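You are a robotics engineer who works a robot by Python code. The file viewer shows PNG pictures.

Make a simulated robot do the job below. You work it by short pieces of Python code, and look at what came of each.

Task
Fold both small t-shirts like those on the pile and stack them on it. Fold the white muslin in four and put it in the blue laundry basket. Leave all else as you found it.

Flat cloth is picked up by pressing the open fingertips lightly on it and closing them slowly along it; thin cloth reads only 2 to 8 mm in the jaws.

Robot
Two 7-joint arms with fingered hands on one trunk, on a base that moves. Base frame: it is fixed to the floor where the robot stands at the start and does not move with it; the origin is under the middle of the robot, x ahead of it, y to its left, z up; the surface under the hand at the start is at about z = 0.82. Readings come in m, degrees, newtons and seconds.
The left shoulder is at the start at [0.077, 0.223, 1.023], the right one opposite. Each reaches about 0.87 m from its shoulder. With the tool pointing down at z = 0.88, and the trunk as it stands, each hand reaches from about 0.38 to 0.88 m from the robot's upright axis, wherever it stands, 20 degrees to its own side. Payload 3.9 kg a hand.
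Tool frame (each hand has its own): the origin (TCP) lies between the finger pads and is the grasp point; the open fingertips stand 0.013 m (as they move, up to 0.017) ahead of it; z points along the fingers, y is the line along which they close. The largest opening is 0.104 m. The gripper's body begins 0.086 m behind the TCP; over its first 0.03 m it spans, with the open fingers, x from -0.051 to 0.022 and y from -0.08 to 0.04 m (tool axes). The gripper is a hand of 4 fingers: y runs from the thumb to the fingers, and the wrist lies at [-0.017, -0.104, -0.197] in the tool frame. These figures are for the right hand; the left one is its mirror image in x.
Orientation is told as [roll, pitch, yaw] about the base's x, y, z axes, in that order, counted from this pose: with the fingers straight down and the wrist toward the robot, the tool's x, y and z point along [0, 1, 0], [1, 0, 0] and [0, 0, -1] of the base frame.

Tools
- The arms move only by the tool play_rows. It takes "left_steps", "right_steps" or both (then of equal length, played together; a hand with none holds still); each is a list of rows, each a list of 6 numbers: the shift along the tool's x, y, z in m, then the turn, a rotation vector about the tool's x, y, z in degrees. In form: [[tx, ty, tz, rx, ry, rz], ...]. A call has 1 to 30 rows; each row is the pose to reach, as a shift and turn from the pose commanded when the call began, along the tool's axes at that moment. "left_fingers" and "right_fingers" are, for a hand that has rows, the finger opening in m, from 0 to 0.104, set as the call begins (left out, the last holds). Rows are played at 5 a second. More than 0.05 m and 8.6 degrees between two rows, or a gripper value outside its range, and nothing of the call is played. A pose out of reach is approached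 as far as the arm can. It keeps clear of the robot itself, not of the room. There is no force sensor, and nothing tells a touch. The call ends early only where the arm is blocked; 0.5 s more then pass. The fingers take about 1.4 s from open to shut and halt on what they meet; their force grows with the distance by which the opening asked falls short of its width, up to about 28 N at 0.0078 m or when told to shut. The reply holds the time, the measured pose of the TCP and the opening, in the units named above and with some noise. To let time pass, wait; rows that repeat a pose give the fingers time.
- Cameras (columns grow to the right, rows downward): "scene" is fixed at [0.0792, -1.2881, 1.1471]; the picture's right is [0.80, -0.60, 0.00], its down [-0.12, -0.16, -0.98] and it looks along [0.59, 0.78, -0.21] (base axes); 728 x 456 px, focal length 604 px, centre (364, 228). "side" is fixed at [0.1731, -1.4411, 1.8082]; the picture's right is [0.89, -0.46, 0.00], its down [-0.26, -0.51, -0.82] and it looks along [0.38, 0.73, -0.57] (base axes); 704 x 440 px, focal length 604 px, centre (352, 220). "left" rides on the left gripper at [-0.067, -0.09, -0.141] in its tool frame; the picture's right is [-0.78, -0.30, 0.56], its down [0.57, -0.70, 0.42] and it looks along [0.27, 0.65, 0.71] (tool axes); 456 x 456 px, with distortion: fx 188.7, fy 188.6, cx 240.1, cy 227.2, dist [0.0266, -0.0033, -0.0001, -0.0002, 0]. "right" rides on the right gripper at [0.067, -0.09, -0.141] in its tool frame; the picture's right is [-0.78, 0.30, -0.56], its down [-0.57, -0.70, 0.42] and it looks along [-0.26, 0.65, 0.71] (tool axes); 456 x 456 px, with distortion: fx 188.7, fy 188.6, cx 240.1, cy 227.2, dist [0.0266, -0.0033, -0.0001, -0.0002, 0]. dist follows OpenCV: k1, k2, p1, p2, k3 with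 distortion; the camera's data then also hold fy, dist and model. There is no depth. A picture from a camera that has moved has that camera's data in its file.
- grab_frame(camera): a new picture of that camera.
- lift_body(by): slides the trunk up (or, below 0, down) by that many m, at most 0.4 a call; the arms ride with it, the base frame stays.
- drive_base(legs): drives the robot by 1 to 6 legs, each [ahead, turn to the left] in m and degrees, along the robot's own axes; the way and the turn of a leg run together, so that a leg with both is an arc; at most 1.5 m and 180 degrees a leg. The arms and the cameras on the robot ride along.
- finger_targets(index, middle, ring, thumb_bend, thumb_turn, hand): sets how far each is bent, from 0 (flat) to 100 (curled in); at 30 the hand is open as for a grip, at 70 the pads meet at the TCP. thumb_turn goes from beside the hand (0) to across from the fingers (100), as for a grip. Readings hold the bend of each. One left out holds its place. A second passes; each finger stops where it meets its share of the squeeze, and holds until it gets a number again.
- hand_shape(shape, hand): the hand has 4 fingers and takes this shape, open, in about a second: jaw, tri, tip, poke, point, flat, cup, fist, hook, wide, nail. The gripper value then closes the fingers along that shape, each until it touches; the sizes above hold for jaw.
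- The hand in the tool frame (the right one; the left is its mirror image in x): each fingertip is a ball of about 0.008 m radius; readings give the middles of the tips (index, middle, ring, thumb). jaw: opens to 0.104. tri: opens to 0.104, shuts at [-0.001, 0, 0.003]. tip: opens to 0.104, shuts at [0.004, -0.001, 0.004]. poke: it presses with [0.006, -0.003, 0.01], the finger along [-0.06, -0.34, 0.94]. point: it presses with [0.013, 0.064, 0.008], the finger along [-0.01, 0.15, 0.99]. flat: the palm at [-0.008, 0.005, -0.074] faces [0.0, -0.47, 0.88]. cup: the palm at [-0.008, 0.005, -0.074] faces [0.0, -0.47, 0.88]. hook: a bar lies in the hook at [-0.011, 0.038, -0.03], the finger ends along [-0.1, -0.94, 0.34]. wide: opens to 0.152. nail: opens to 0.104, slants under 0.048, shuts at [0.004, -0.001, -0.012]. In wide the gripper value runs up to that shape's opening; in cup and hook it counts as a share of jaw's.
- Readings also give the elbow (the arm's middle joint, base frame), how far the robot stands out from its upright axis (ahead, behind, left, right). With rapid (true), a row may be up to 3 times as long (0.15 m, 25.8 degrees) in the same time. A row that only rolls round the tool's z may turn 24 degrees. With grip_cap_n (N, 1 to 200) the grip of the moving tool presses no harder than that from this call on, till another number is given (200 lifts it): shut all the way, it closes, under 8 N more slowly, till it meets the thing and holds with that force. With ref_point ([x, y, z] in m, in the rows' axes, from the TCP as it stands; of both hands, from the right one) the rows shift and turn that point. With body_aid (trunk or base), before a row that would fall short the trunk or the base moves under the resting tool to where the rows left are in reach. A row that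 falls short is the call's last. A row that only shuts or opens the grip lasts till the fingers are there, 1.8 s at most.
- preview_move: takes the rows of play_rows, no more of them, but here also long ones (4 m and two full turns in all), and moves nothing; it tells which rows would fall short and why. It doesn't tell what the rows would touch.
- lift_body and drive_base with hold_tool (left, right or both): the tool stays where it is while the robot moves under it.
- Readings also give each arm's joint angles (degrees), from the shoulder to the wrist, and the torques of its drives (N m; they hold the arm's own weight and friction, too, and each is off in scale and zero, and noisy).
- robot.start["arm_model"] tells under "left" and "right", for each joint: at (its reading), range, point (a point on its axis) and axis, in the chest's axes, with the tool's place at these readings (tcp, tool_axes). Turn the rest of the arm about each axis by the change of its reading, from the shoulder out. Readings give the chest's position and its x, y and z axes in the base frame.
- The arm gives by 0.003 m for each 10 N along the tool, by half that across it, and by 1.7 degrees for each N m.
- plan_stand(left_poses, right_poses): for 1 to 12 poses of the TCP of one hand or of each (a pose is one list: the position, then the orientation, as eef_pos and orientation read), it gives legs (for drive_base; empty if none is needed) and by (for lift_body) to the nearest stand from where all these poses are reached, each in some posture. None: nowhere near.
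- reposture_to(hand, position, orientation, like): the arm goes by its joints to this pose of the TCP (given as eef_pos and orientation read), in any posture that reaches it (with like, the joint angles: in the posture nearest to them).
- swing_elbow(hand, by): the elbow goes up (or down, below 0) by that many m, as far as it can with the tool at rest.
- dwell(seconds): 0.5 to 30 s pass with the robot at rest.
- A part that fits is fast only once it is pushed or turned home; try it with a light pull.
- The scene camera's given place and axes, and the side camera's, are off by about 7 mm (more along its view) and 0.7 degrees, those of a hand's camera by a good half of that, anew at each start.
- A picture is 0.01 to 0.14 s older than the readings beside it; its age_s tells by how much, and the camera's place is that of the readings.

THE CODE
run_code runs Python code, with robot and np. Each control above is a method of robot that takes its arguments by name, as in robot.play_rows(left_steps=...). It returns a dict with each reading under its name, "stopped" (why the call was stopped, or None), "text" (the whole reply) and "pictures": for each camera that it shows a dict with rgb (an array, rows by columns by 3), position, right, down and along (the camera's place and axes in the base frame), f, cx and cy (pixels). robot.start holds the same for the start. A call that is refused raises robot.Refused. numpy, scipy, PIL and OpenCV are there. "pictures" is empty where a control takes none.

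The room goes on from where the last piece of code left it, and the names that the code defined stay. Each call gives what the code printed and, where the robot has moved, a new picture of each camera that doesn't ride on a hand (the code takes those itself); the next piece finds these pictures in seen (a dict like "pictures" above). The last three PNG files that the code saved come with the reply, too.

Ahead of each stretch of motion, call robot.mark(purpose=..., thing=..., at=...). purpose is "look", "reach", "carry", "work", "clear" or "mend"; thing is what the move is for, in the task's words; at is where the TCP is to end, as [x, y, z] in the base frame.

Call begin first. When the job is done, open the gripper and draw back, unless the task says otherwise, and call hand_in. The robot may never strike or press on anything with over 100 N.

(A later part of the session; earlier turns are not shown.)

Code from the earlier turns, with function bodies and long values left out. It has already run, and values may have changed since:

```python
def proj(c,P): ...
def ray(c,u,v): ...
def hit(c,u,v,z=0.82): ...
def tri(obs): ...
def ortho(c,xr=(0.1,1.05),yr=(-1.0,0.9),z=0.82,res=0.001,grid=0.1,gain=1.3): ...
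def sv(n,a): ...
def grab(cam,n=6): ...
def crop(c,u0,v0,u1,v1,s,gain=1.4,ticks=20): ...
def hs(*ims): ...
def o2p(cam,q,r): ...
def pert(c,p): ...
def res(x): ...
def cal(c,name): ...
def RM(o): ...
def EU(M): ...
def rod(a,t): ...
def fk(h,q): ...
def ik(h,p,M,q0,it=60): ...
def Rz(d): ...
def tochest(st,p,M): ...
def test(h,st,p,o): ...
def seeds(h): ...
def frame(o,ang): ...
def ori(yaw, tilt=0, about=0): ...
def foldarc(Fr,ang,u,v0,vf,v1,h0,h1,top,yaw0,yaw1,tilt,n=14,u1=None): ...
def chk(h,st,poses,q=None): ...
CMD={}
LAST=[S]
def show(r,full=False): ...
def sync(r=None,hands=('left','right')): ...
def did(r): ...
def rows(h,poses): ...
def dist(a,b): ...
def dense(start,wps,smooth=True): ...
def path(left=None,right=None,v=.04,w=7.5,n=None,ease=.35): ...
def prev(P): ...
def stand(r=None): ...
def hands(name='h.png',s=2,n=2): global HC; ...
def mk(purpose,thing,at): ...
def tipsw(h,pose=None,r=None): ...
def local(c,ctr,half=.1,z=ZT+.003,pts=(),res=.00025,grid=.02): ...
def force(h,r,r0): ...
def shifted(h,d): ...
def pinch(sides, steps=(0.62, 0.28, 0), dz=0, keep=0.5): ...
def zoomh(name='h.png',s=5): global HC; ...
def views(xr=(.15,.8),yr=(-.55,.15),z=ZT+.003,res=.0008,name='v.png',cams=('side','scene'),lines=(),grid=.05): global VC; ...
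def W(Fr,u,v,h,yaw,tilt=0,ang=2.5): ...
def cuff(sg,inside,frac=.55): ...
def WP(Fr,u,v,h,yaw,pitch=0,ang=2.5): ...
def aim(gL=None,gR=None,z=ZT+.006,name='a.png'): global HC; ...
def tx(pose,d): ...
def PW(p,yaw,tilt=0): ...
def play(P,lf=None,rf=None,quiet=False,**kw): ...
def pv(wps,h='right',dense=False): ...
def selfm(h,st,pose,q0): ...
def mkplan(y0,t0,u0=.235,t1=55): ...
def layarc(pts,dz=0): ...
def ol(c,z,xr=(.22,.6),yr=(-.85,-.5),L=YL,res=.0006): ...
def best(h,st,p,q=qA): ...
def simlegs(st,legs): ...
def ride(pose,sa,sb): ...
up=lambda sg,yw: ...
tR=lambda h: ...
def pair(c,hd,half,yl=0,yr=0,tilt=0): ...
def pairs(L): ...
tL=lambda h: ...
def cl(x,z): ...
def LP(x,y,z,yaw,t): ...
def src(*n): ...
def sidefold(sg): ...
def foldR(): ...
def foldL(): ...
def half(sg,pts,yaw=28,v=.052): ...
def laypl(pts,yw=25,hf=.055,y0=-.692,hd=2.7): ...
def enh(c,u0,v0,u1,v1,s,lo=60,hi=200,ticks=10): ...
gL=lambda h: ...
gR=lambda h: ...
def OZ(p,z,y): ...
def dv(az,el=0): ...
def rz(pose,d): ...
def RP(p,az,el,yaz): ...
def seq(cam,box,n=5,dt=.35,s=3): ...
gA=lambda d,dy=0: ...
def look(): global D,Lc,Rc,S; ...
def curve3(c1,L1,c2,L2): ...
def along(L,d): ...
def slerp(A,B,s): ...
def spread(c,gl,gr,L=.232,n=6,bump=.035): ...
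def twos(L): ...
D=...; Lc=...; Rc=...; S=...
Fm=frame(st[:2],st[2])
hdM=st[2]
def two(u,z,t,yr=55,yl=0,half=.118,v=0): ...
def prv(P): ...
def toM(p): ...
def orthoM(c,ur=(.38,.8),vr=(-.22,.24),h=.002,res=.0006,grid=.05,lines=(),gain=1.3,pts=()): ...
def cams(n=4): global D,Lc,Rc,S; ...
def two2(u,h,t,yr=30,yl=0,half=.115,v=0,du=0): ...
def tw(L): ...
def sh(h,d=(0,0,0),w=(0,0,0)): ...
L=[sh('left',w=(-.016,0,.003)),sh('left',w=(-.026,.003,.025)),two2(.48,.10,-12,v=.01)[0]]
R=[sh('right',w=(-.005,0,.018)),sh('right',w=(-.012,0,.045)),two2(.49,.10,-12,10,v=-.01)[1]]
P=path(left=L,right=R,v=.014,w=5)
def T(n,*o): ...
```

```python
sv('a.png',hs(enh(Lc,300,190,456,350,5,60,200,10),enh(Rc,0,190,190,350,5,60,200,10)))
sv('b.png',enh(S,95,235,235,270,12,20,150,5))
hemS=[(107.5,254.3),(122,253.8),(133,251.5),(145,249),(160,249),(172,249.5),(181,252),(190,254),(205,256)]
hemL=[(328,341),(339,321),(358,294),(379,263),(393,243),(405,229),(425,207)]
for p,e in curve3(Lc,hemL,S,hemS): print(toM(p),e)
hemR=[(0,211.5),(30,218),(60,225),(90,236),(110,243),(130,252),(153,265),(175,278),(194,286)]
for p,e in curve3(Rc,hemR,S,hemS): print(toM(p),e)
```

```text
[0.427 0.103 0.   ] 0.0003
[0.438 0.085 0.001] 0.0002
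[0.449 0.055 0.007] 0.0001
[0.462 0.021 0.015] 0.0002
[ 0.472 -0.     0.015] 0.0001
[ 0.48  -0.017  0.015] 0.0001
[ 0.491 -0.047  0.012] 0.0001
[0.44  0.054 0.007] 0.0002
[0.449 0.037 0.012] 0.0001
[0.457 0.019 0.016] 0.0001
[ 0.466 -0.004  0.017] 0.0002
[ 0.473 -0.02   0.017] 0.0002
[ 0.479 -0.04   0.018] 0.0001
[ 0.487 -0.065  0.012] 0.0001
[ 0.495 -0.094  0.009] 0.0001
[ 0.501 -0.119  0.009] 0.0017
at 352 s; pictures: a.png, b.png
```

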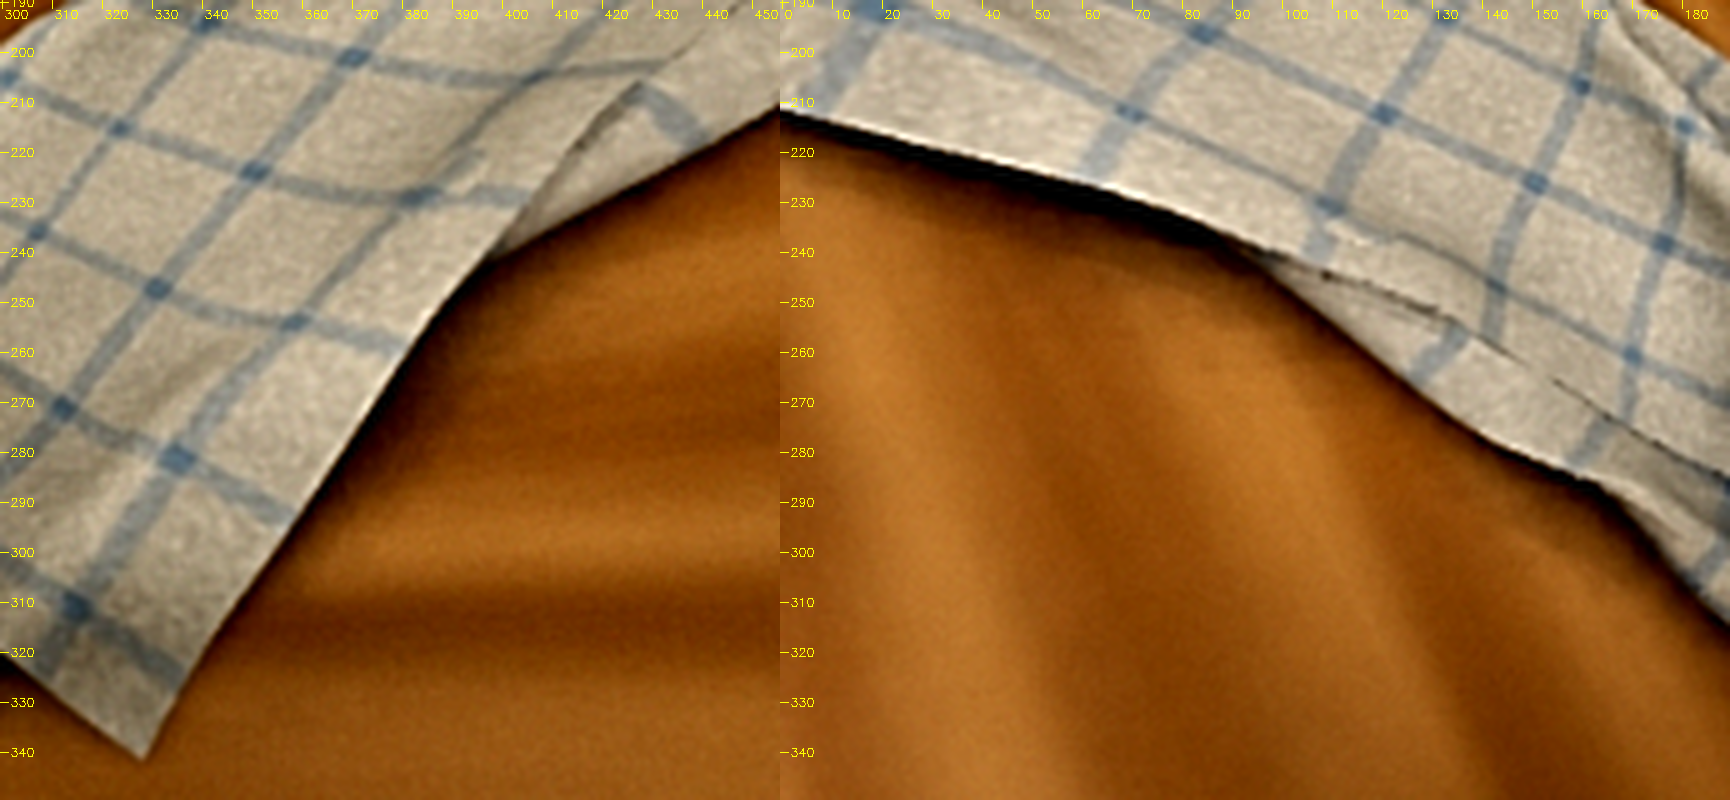

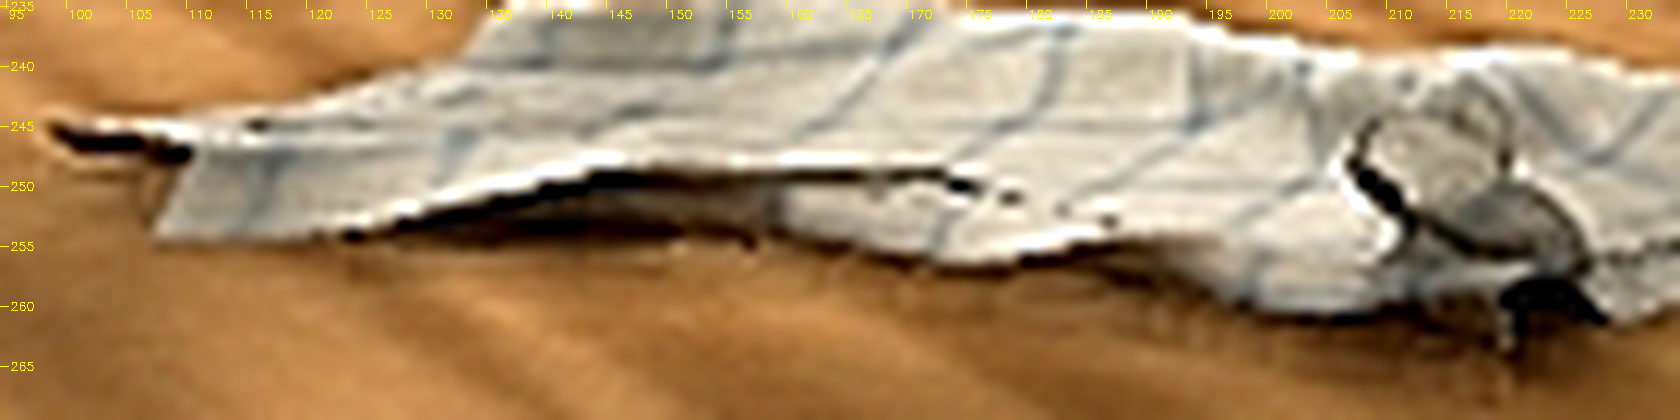

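```python
def TH(hand,u,v,h,yaw,t,tip=None):
    M=ori(hdM+yaw,t,hdM+yaw+90);tip=np.array(LAST[0][hand+'_fingertips'][3]) if tip is None else np.array(tip)
    return (Fm(u,v,h)-M@tip,M)
print(LAST[0]['left_fingertips'],LAST[0]['right_fingertips'])
for yw,t in((0,-40),(-8,-38),(-15,-35)):
    L1=[TH('left',.425,.05,.035,yw,t),TH('left',.432,.028,.0095,yw,t),TH('left',.459,.031,.0075,yw,t)]
    L2=[TH('left',.458,.06,.008,yw,t),TH('left',.451,.087,.009,yw,t)]
    ok=prv(path(left=L1+L2,v=.015,w=6))
    if ok: break
if ok:
    mk('mend','left top corner of white muslin',L2[-1][0])
    r=play(path(left=L1,v=.016,w=6));cams()
    sv('a.png',hs(enh(Lc,170,200,330,350,5,30,190,20),enh(Rc,0,150,160,300,5,30,190,20)));sv('b.png',enh(S,85,205,235,270,9,20,150,10))
```

```text
[[-0.0092, 0.0263, 0.0036], [0.0112, 0.0262, 0.0038], [0.0321, 0.0262, -0.0004], [-0.0008, -0.0273, 0.0031]] [[0.0087, 0.0261, 0.0039], [-0.0104, 0.0259, 0.0044], [-0.0324, 0.0257, -0.0007], [-0.0002, -0.0276, 0.0028]]
15 ['every row is in reach']
t=354.2 stopped: None chest [ 0.078 -0.157  1.264] base [0.0763, -0.158, 22.1]
left p=[0.5086, 0.051, 0.8495] o=[-0.1, -39.8, 22.1] w=0.0347 elbow=[-0.    0.11  0.98] err(mm)=[-0.5 -0.7  2.1]
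right p=[0.5783, -0.0905, 0.9219] o=[-2.1, -11.8, 32.3] w=0.0360 elbow=[ 0.22 -0.4   0.98] err(mm)=[-0.8 -1.4  1.9]
at 354 s; pictures: scene, side, a.png, b.png
```

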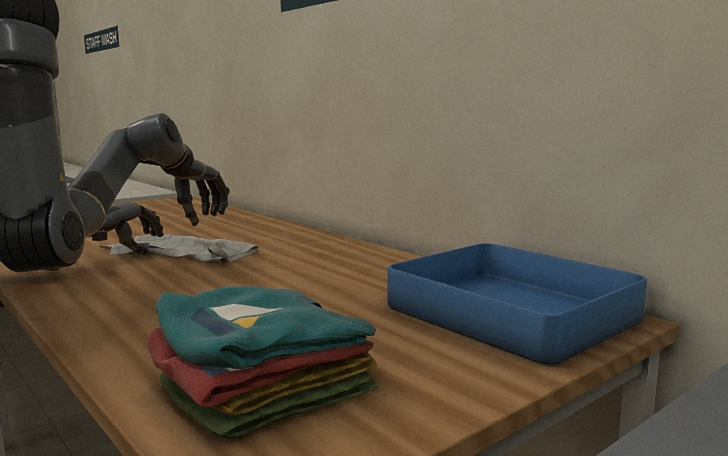

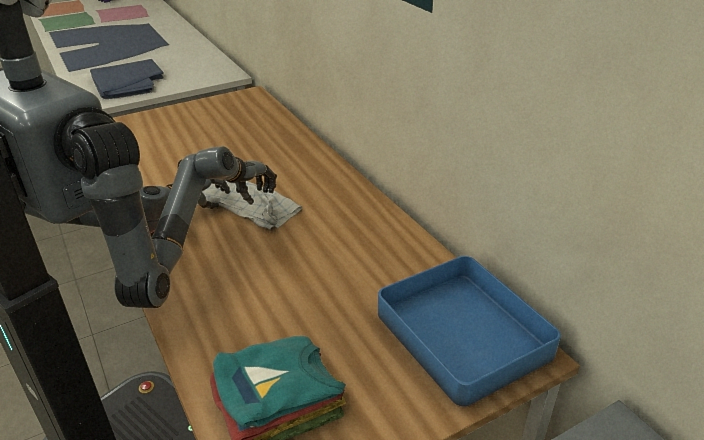

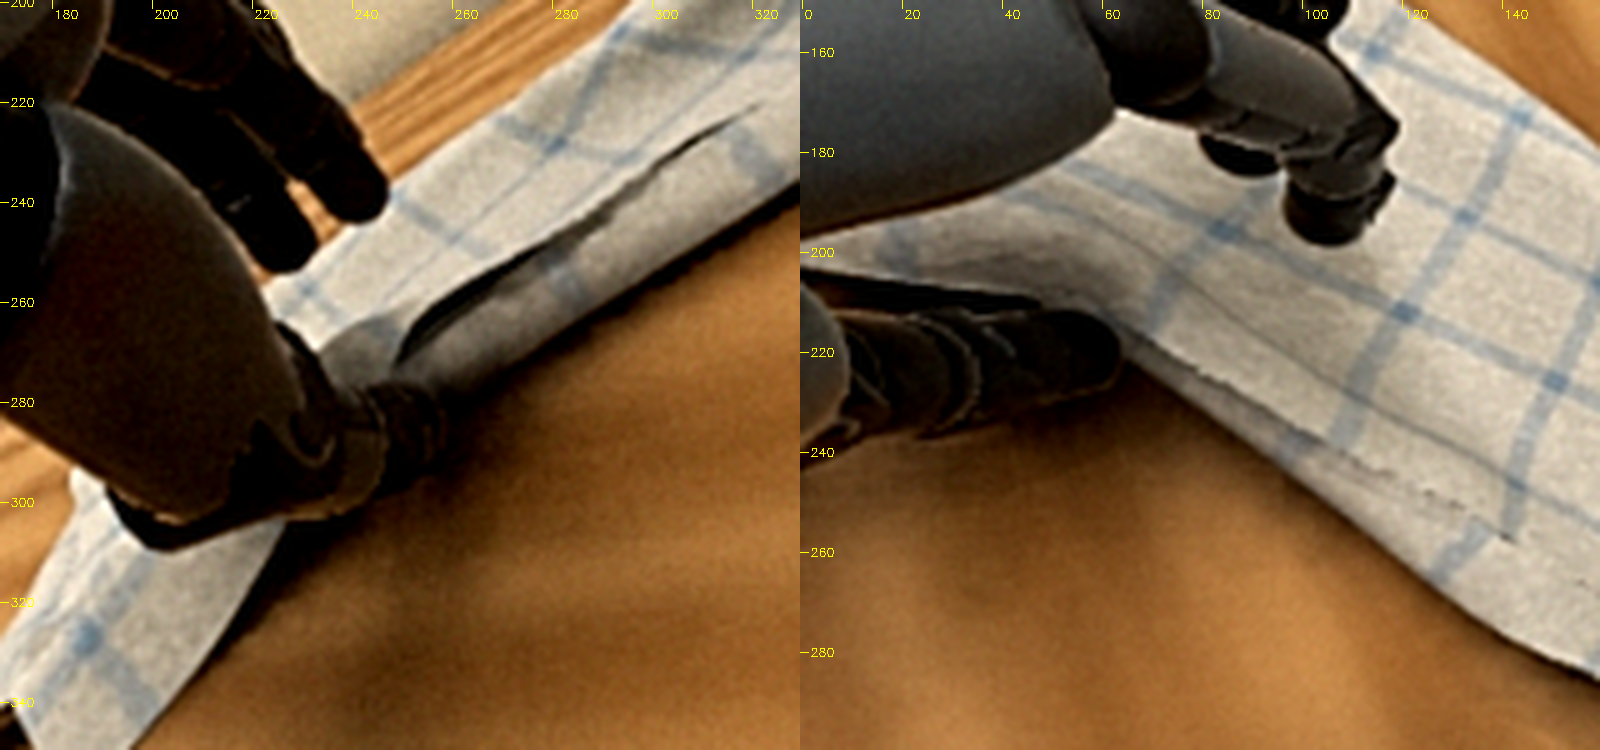

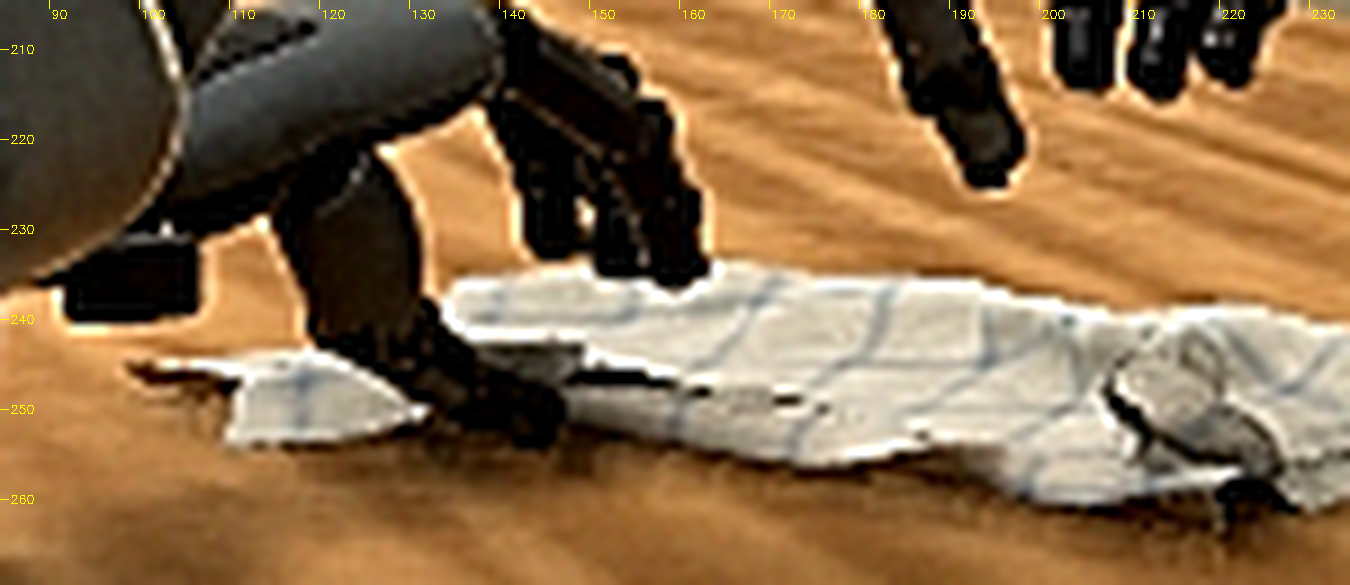

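```python
L2=[TH('left',.463,.05,.008,0,-40),TH('left',.460,.075,.0085,0,-40)]
r=play(path(left=L2,v=.008));cams()
sv('a.png',hs(enh(Lc,170,200,330,350,5,30,190,20),enh(Rc,0,130,160,280,5,30,190,20)));sv('b.png',enh(S,75,205,235,270,9,20,150,10))
```

```text
t=355.9 stopped: None chest [ 0.078 -0.157  1.264] base [0.0763, -0.158, 22.1]
left p=[0.4927, 0.0905, 0.8499] o=[-0.2, -39.9, 22.1] w=0.0363 elbow=[-0.02  0.14  0.99] err(mm)=[ 0.1 -1.   1.9]
right p=[0.5783, -0.0906, 0.922] o=[-2.1, -11.8, 32.3] w=0.0360 elbow=[ 0.22 -0.4   0.98] err(mm)=[-0.8 -1.5  2. ]
at 356 s; pictures: scene, side, a.png, b.png
```

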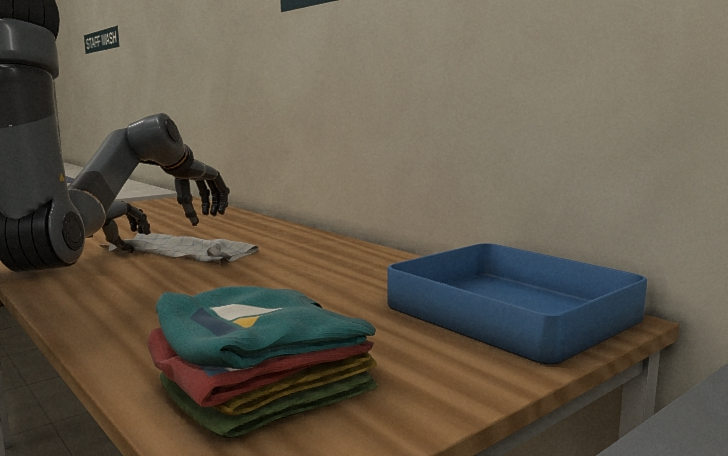

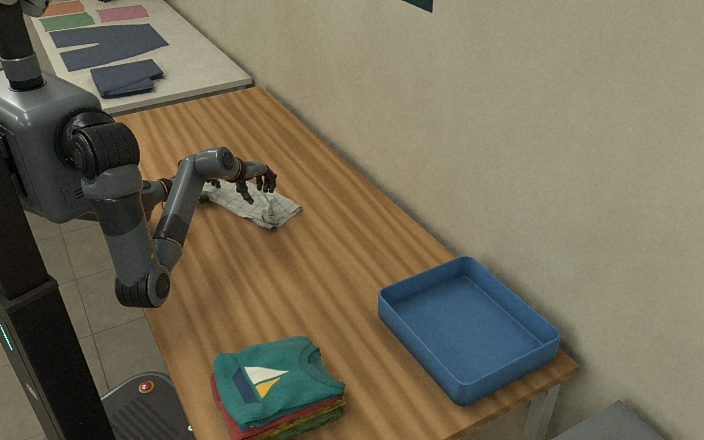

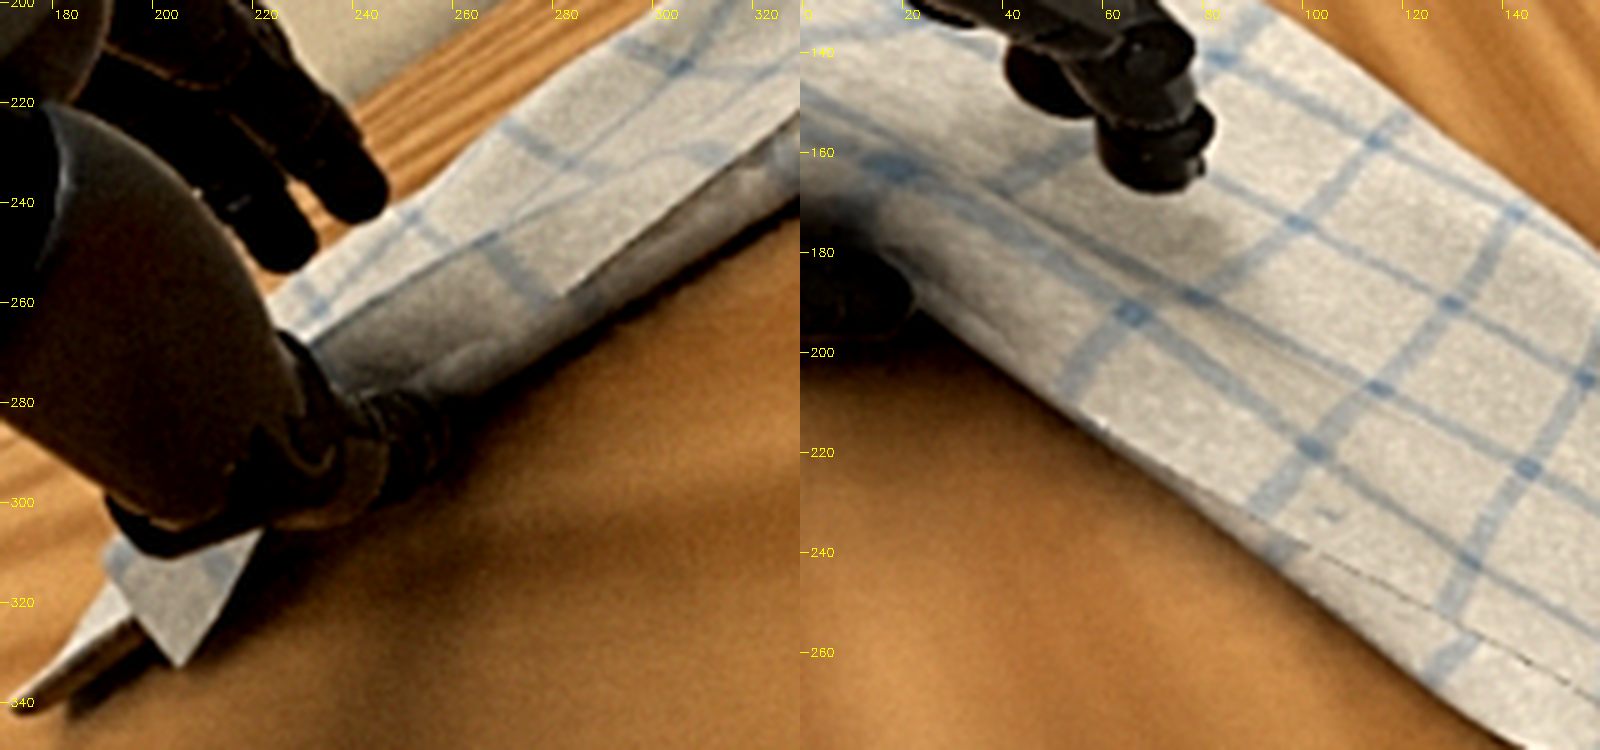

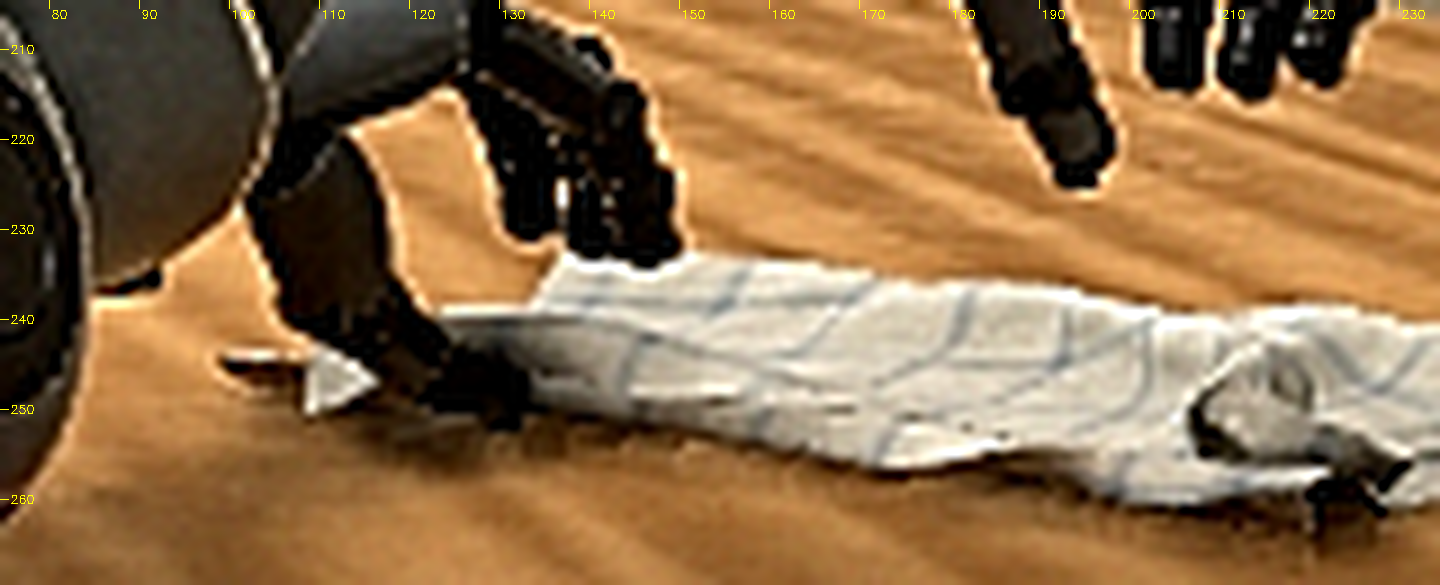

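```python
cams(8)
T('A',(Lc,205,333),(S,108.5,250.5));T('D',(Lc,172,342),(S,99,244))
T('x3',(Lc,267,247),(Rc,66,192),(S,146,242));T('hem3',(Lc,279,260),(Rc,52,208),(S,144,248))
T('x2',(Rc,17,163),(S,127,240));T('x3b',(Lc,252,243),(Rc,79,189))
print([toM(p) for p in tipsw('left')])
sv('a.png',hs(enh(Lc,160,230,300,355,6,20,170,10),enh(Rc,150,200,260,345,6,60,200,10)));sv('b.png',orthoM(Rc,(.42,.68),res=.0004,h=.006))
```

```text
A [0.449 0.13  0.002] [2.1 2.1]
D [0.448 0.161 0.013] [1. 1.]
x3 [0.481 0.042 0.026] [2.5 1.1 1.5]
hem3 [0.468 0.038 0.015] [2.8 2.2 2.2]
x2 [0.468 0.083 0.027] [4.2 4.2]
x3b [0.487 0.046 0.034] [9. 9.]
[array([0.5  , 0.065, 0.044]), array([0.5  , 0.085, 0.044]), array([0.497, 0.106, 0.047]), array([0.459, 0.074, 0.01 ])]
at 356 s; pictures: a.png, b.png
```

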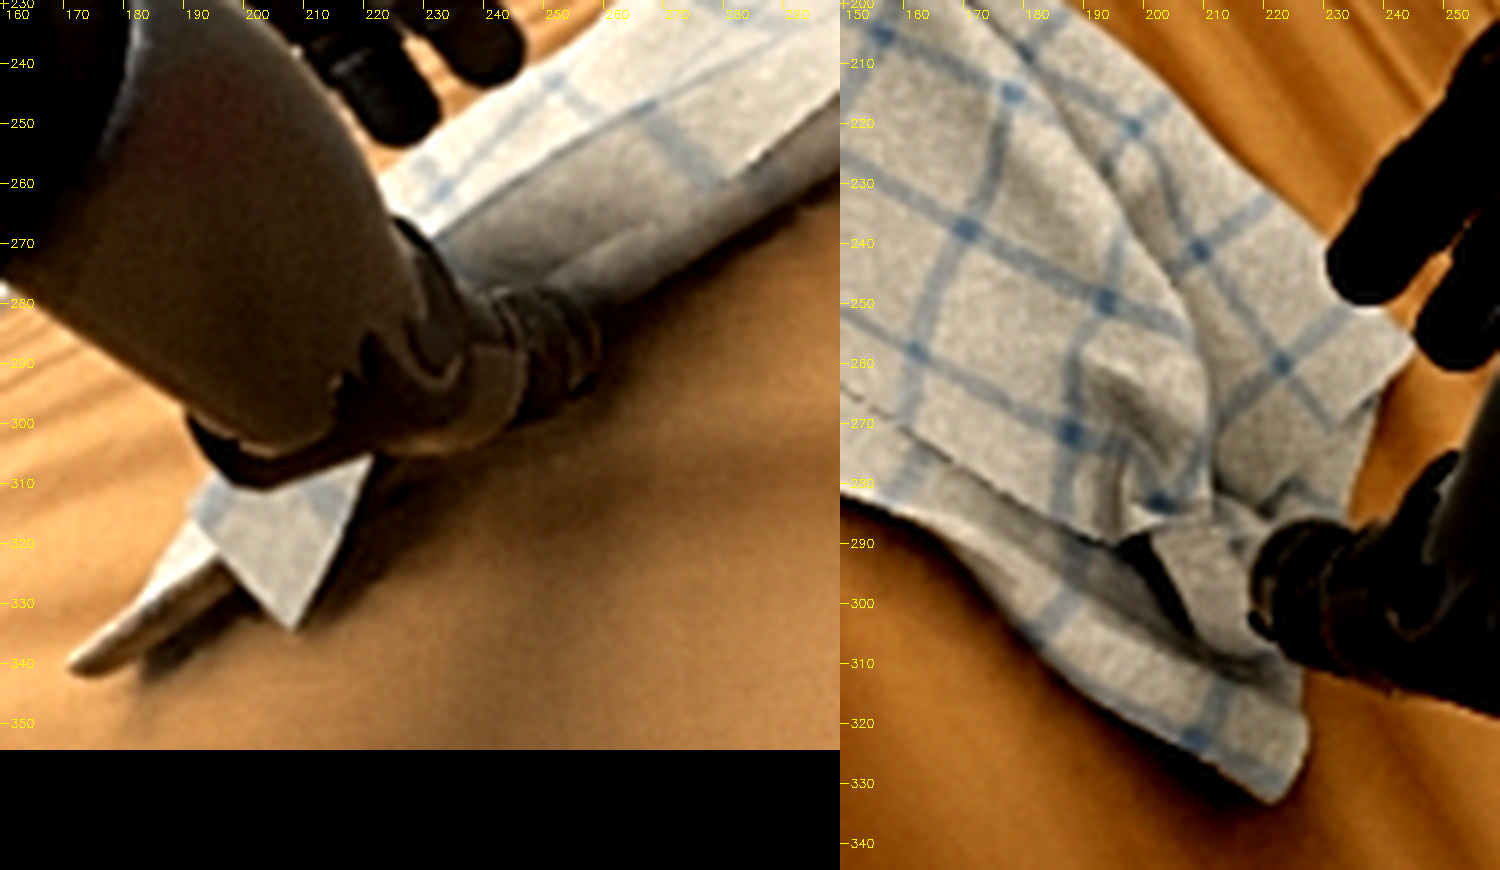

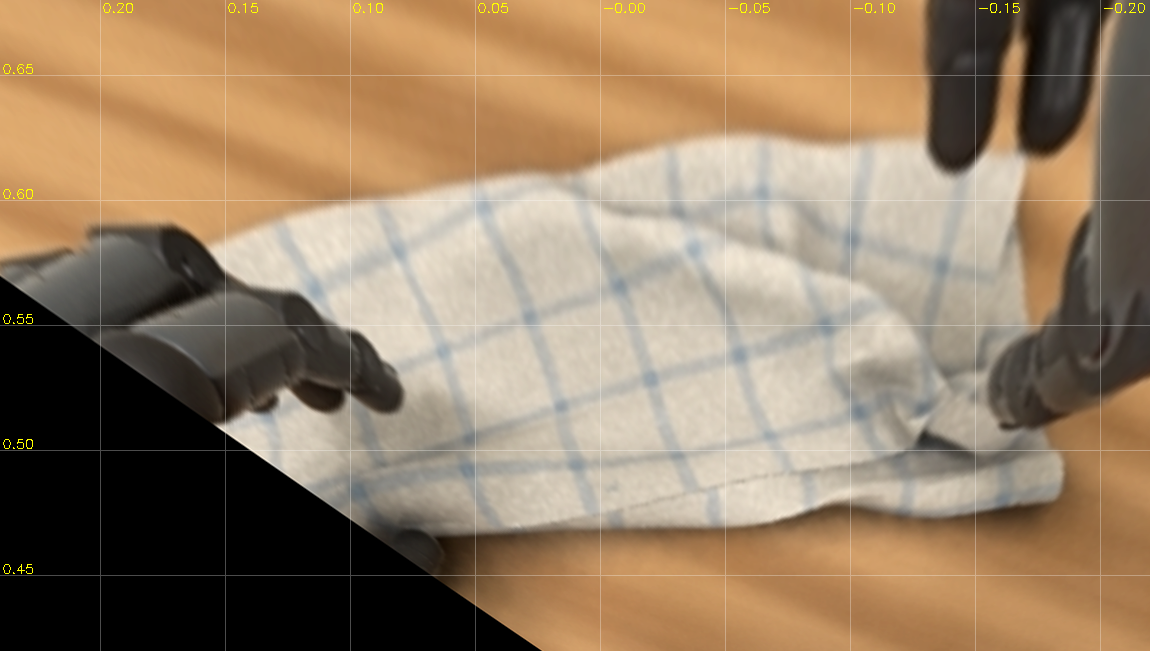

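```python
g=TH('left',.457,.092,.0135,3,-7)
r=play(path(left=[g],v=.01,w=7),quiet=True)
r=pinch({'left':(.036,-1)},steps=(.5,0),keep=.3,dz=.001);show(r);cams()
sv('a.png',hs(enh(Lc,170,200,330,350,5,30,190,20),enh(Rc,0,100,160,250,5,30,190,20)));sv('b.png',enh(S,75,205,235,270,9,20,150,10));print(r['left_fingertips'])
```

```text
t=359.7 stopped: None chest [ 0.078 -0.157  1.264] base [0.0763, -0.158, 22.1]
left p=[0.4806, 0.1053, 0.8413] o=[0.0, -6.9, 24.7] w=0.0086 elbow=[0.02 0.12 0.98] err(mm)=[-0.6 -0.9  0.7]
right p=[0.5785, -0.0904, 0.9219] o=[-2.1, -11.8, 32.3] w=0.0360 elbow=[ 0.22 -0.4   0.98] err(mm)=[-0.6 -1.3  1.9]
[[-0.0087, 0.0101, 0.0028], [0.0112, 0.0109, 0.003], [0.0304, 0.0066, 0.0005], [0.0008, -0.0022, -0.0006]]
at 360 s; pictures: scene, side, a.png, b.png
```

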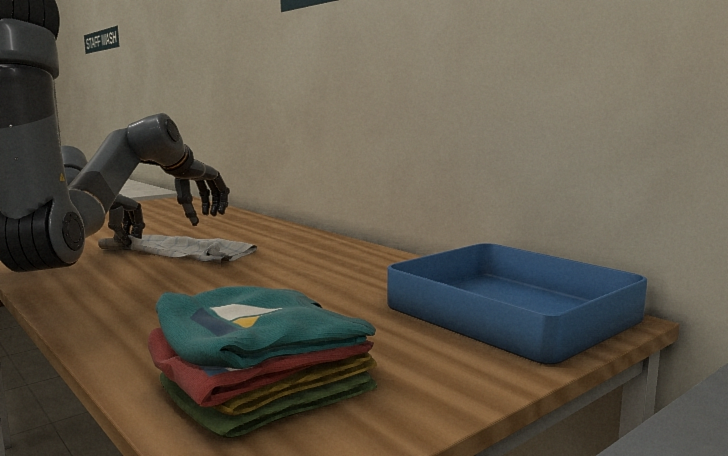

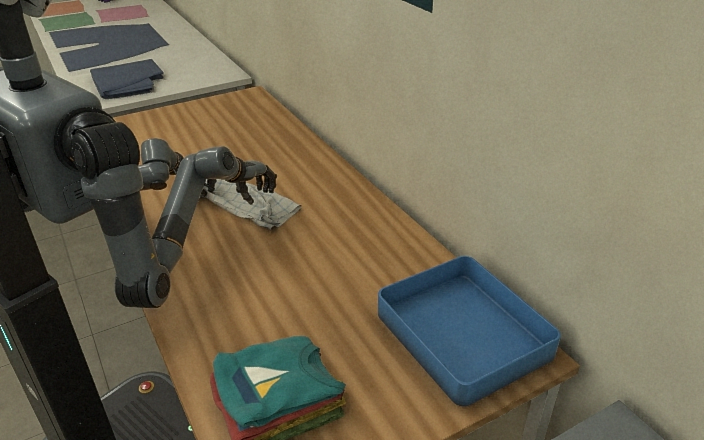

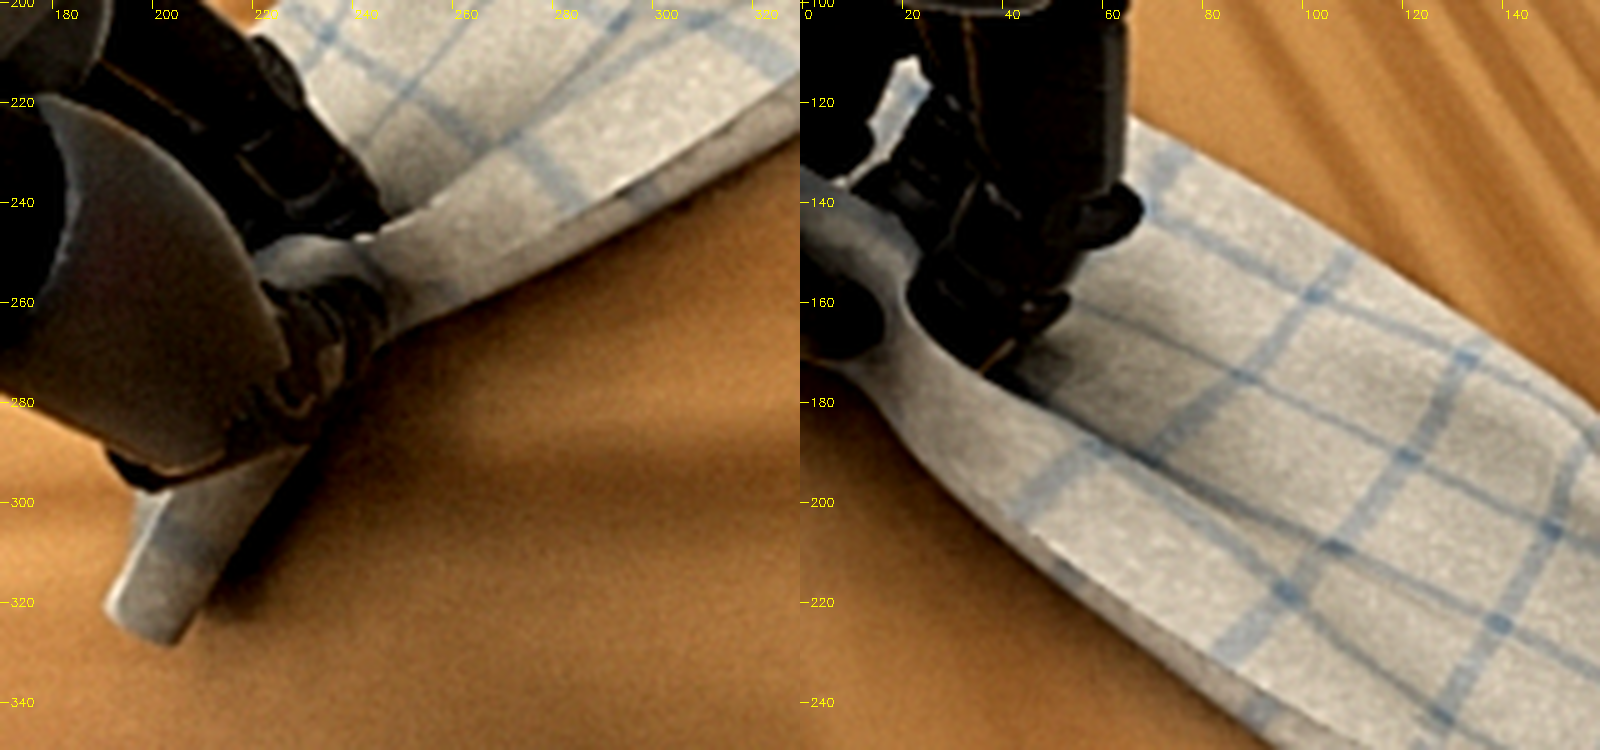

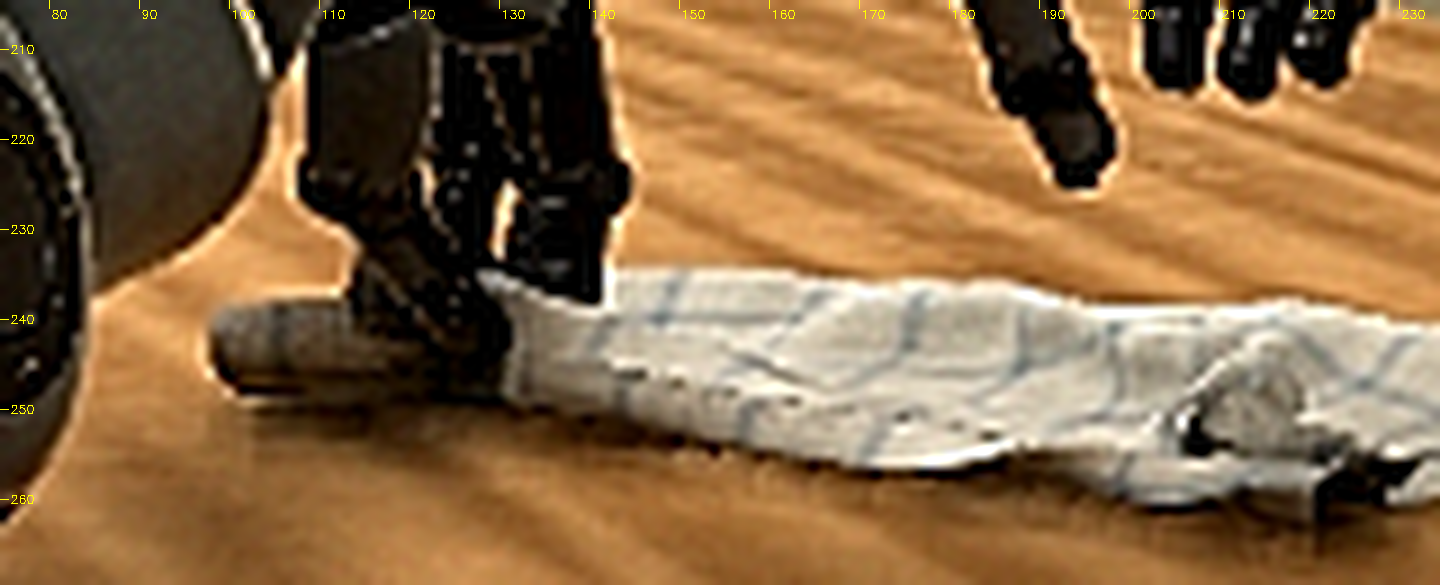

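```python
r=play(path(left=[sh('left',w=(.012,.008,.035))],v=.012));cams()
sv('a.png',hs(enh(Lc,150,170,370,370,4,30,190,20),enh(Rc,0,50,260,350,3,30,190,20)));sv('b.png',enh(S,75,195,265,270,8,20,150,10));print(r['left_fingertips'])
```

```text
t=361.0 stopped: None chest [ 0.078 -0.157  1.264] base [0.0763, -0.158, 22.1]
left p=[0.4887, 0.1179, 0.8769] o=[0.0, -6.9, 24.7] w=0.0042 elbow=[0.03 0.13 0.98] err(mm)=[-0.6 -0.2  1.3]
right p=[0.5785, -0.0904, 0.9218] o=[-2.1, -11.7, 32.3] w=0.0360 elbow=[ 0.22 -0.4   0.98] err(mm)=[-0.6 -1.3  1.8]
[[-0.0079, 0.0091, 0.0037], [0.0109, 0.0104, 0.0037], [0.0304, 0.0038, 0.0007], [0.0008, -0.0032, 0.0004]]
at 361 s; pictures: scene, side, a.png, b.png
```

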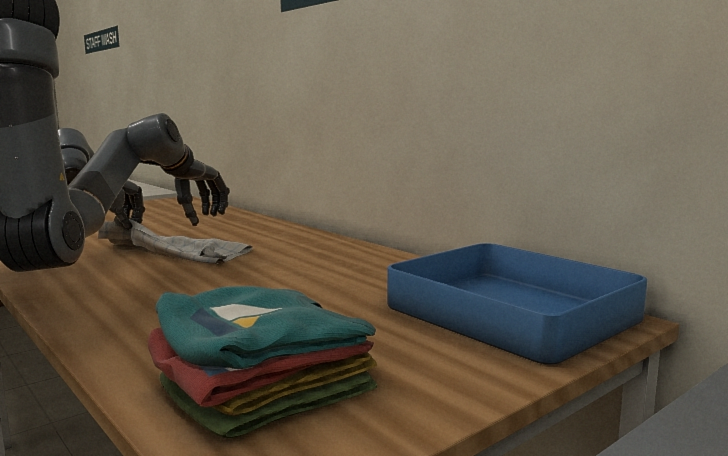

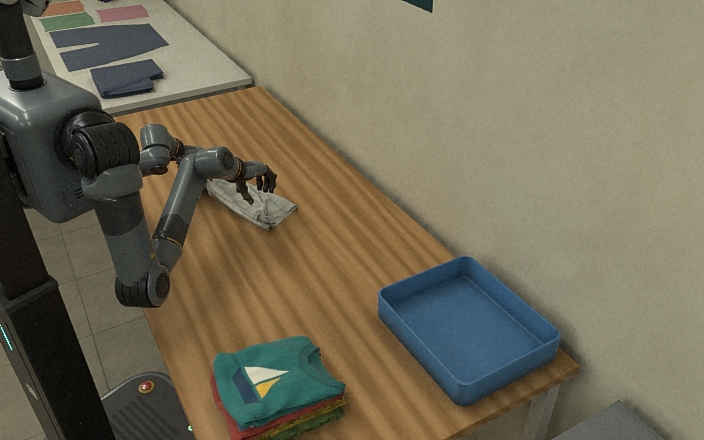

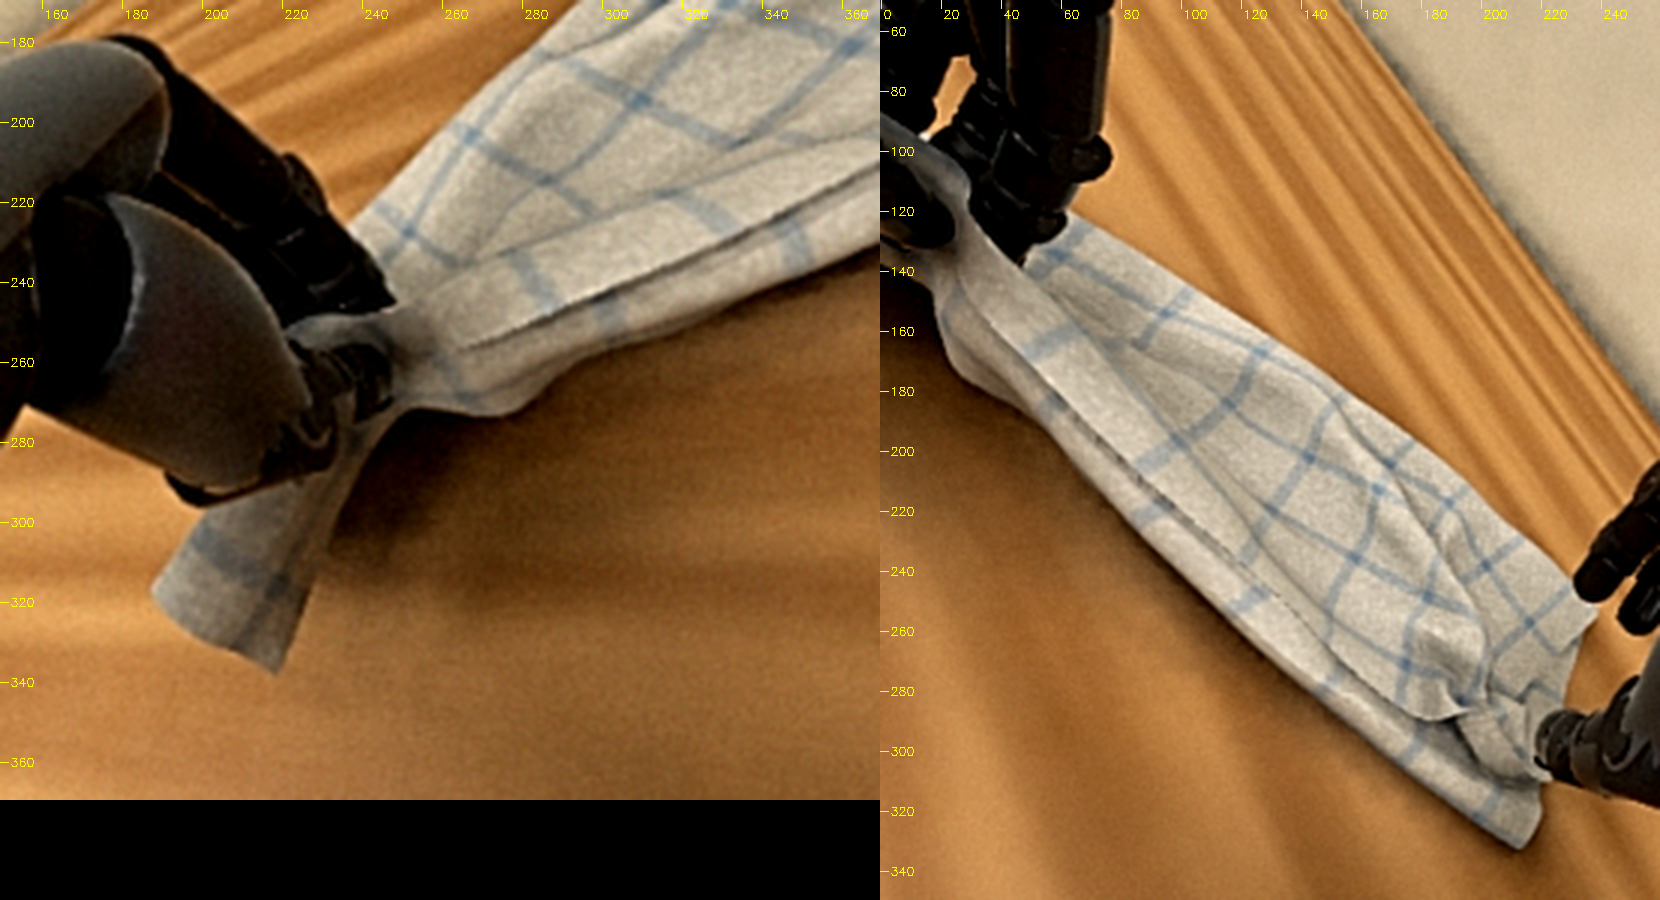

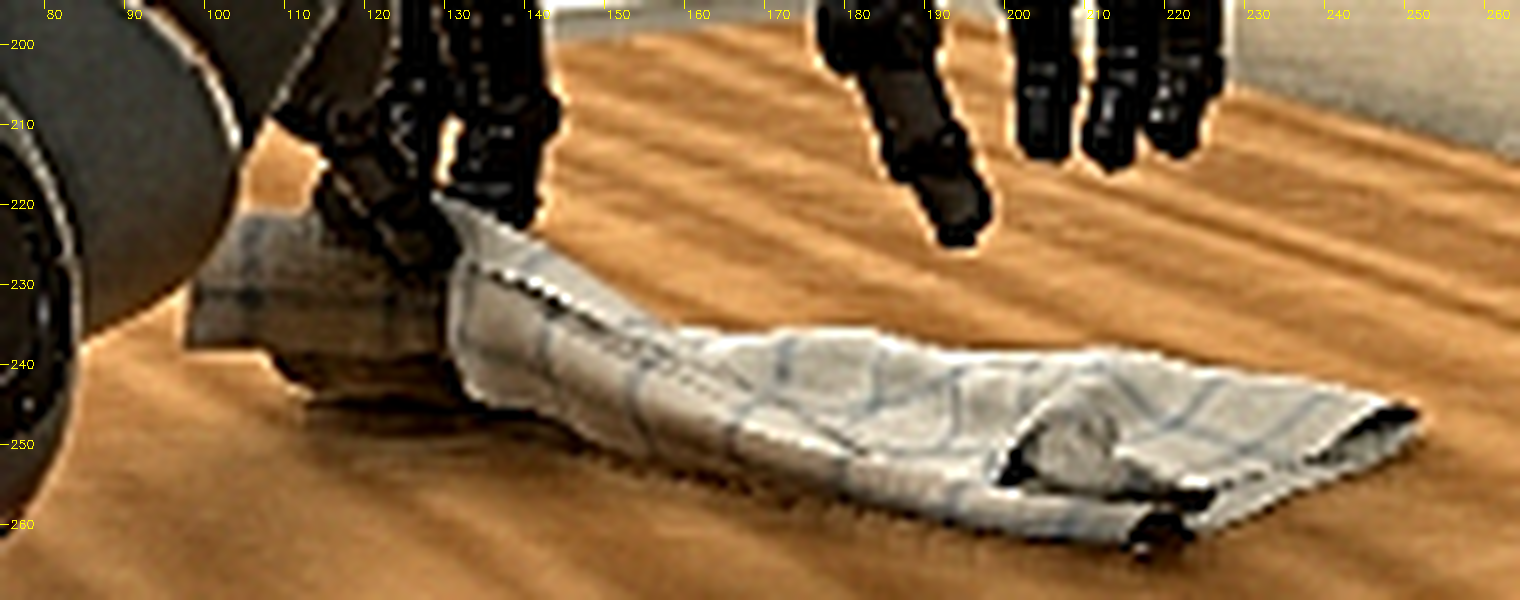

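```python
def PM(u,v,h,yaw=0,t=0): return (Fm(u,v,h),ori(hdM+yaw,t,hdM+90))
print(toM(CMD['left'][0]))
for t in (32,25,18):
    a=PM(.472,.112,.082,3,t);b=PM(.495,.115,.018,3,t-10)
    if prv(path(left=[a,b],v=.015,w=7)): break
mk('mend','rolled-under edge of white muslin',b[0])
r=play(path(left=[a],v=.015,w=7));cams()
sv('a.png',hs(enh(Lc,150,130,456,400,3,30,190,20),enh(Rc,0,50,260,350,3,30,190,20)));sv('b.png',enh(S,75,185,265,270,8,20,150,10));print(r['left_fingertips'])
```

```text
[0.485 0.101 0.056]
11 ['every row is in reach']
t=362.7 stopped: None chest [ 0.078 -0.157  1.264] base [0.0763, -0.158, 22.1]
left p=[0.4735, 0.1232, 0.9032] o=[1.6, 32.2, 25.3] w=0.0040 elbow=[0.16 0.17 1.  ] err(mm)=[ 0.  -0.6  1.2]
right p=[0.5787, -0.0902, 0.9217] o=[-2.1, -11.7, 32.2] w=0.0360 elbow=[ 0.22 -0.4   0.98] err(mm)=[-0.4 -1.1  1.7]
[[-0.0079, 0.0091, 0.0037], [0.0109, 0.0104, 0.0037], [0.0293, 0.0024, 0.0012], [0.0008, -0.0032, 0.0004]]
at 363 s; pictures: scene, side, a.png, b.png
```

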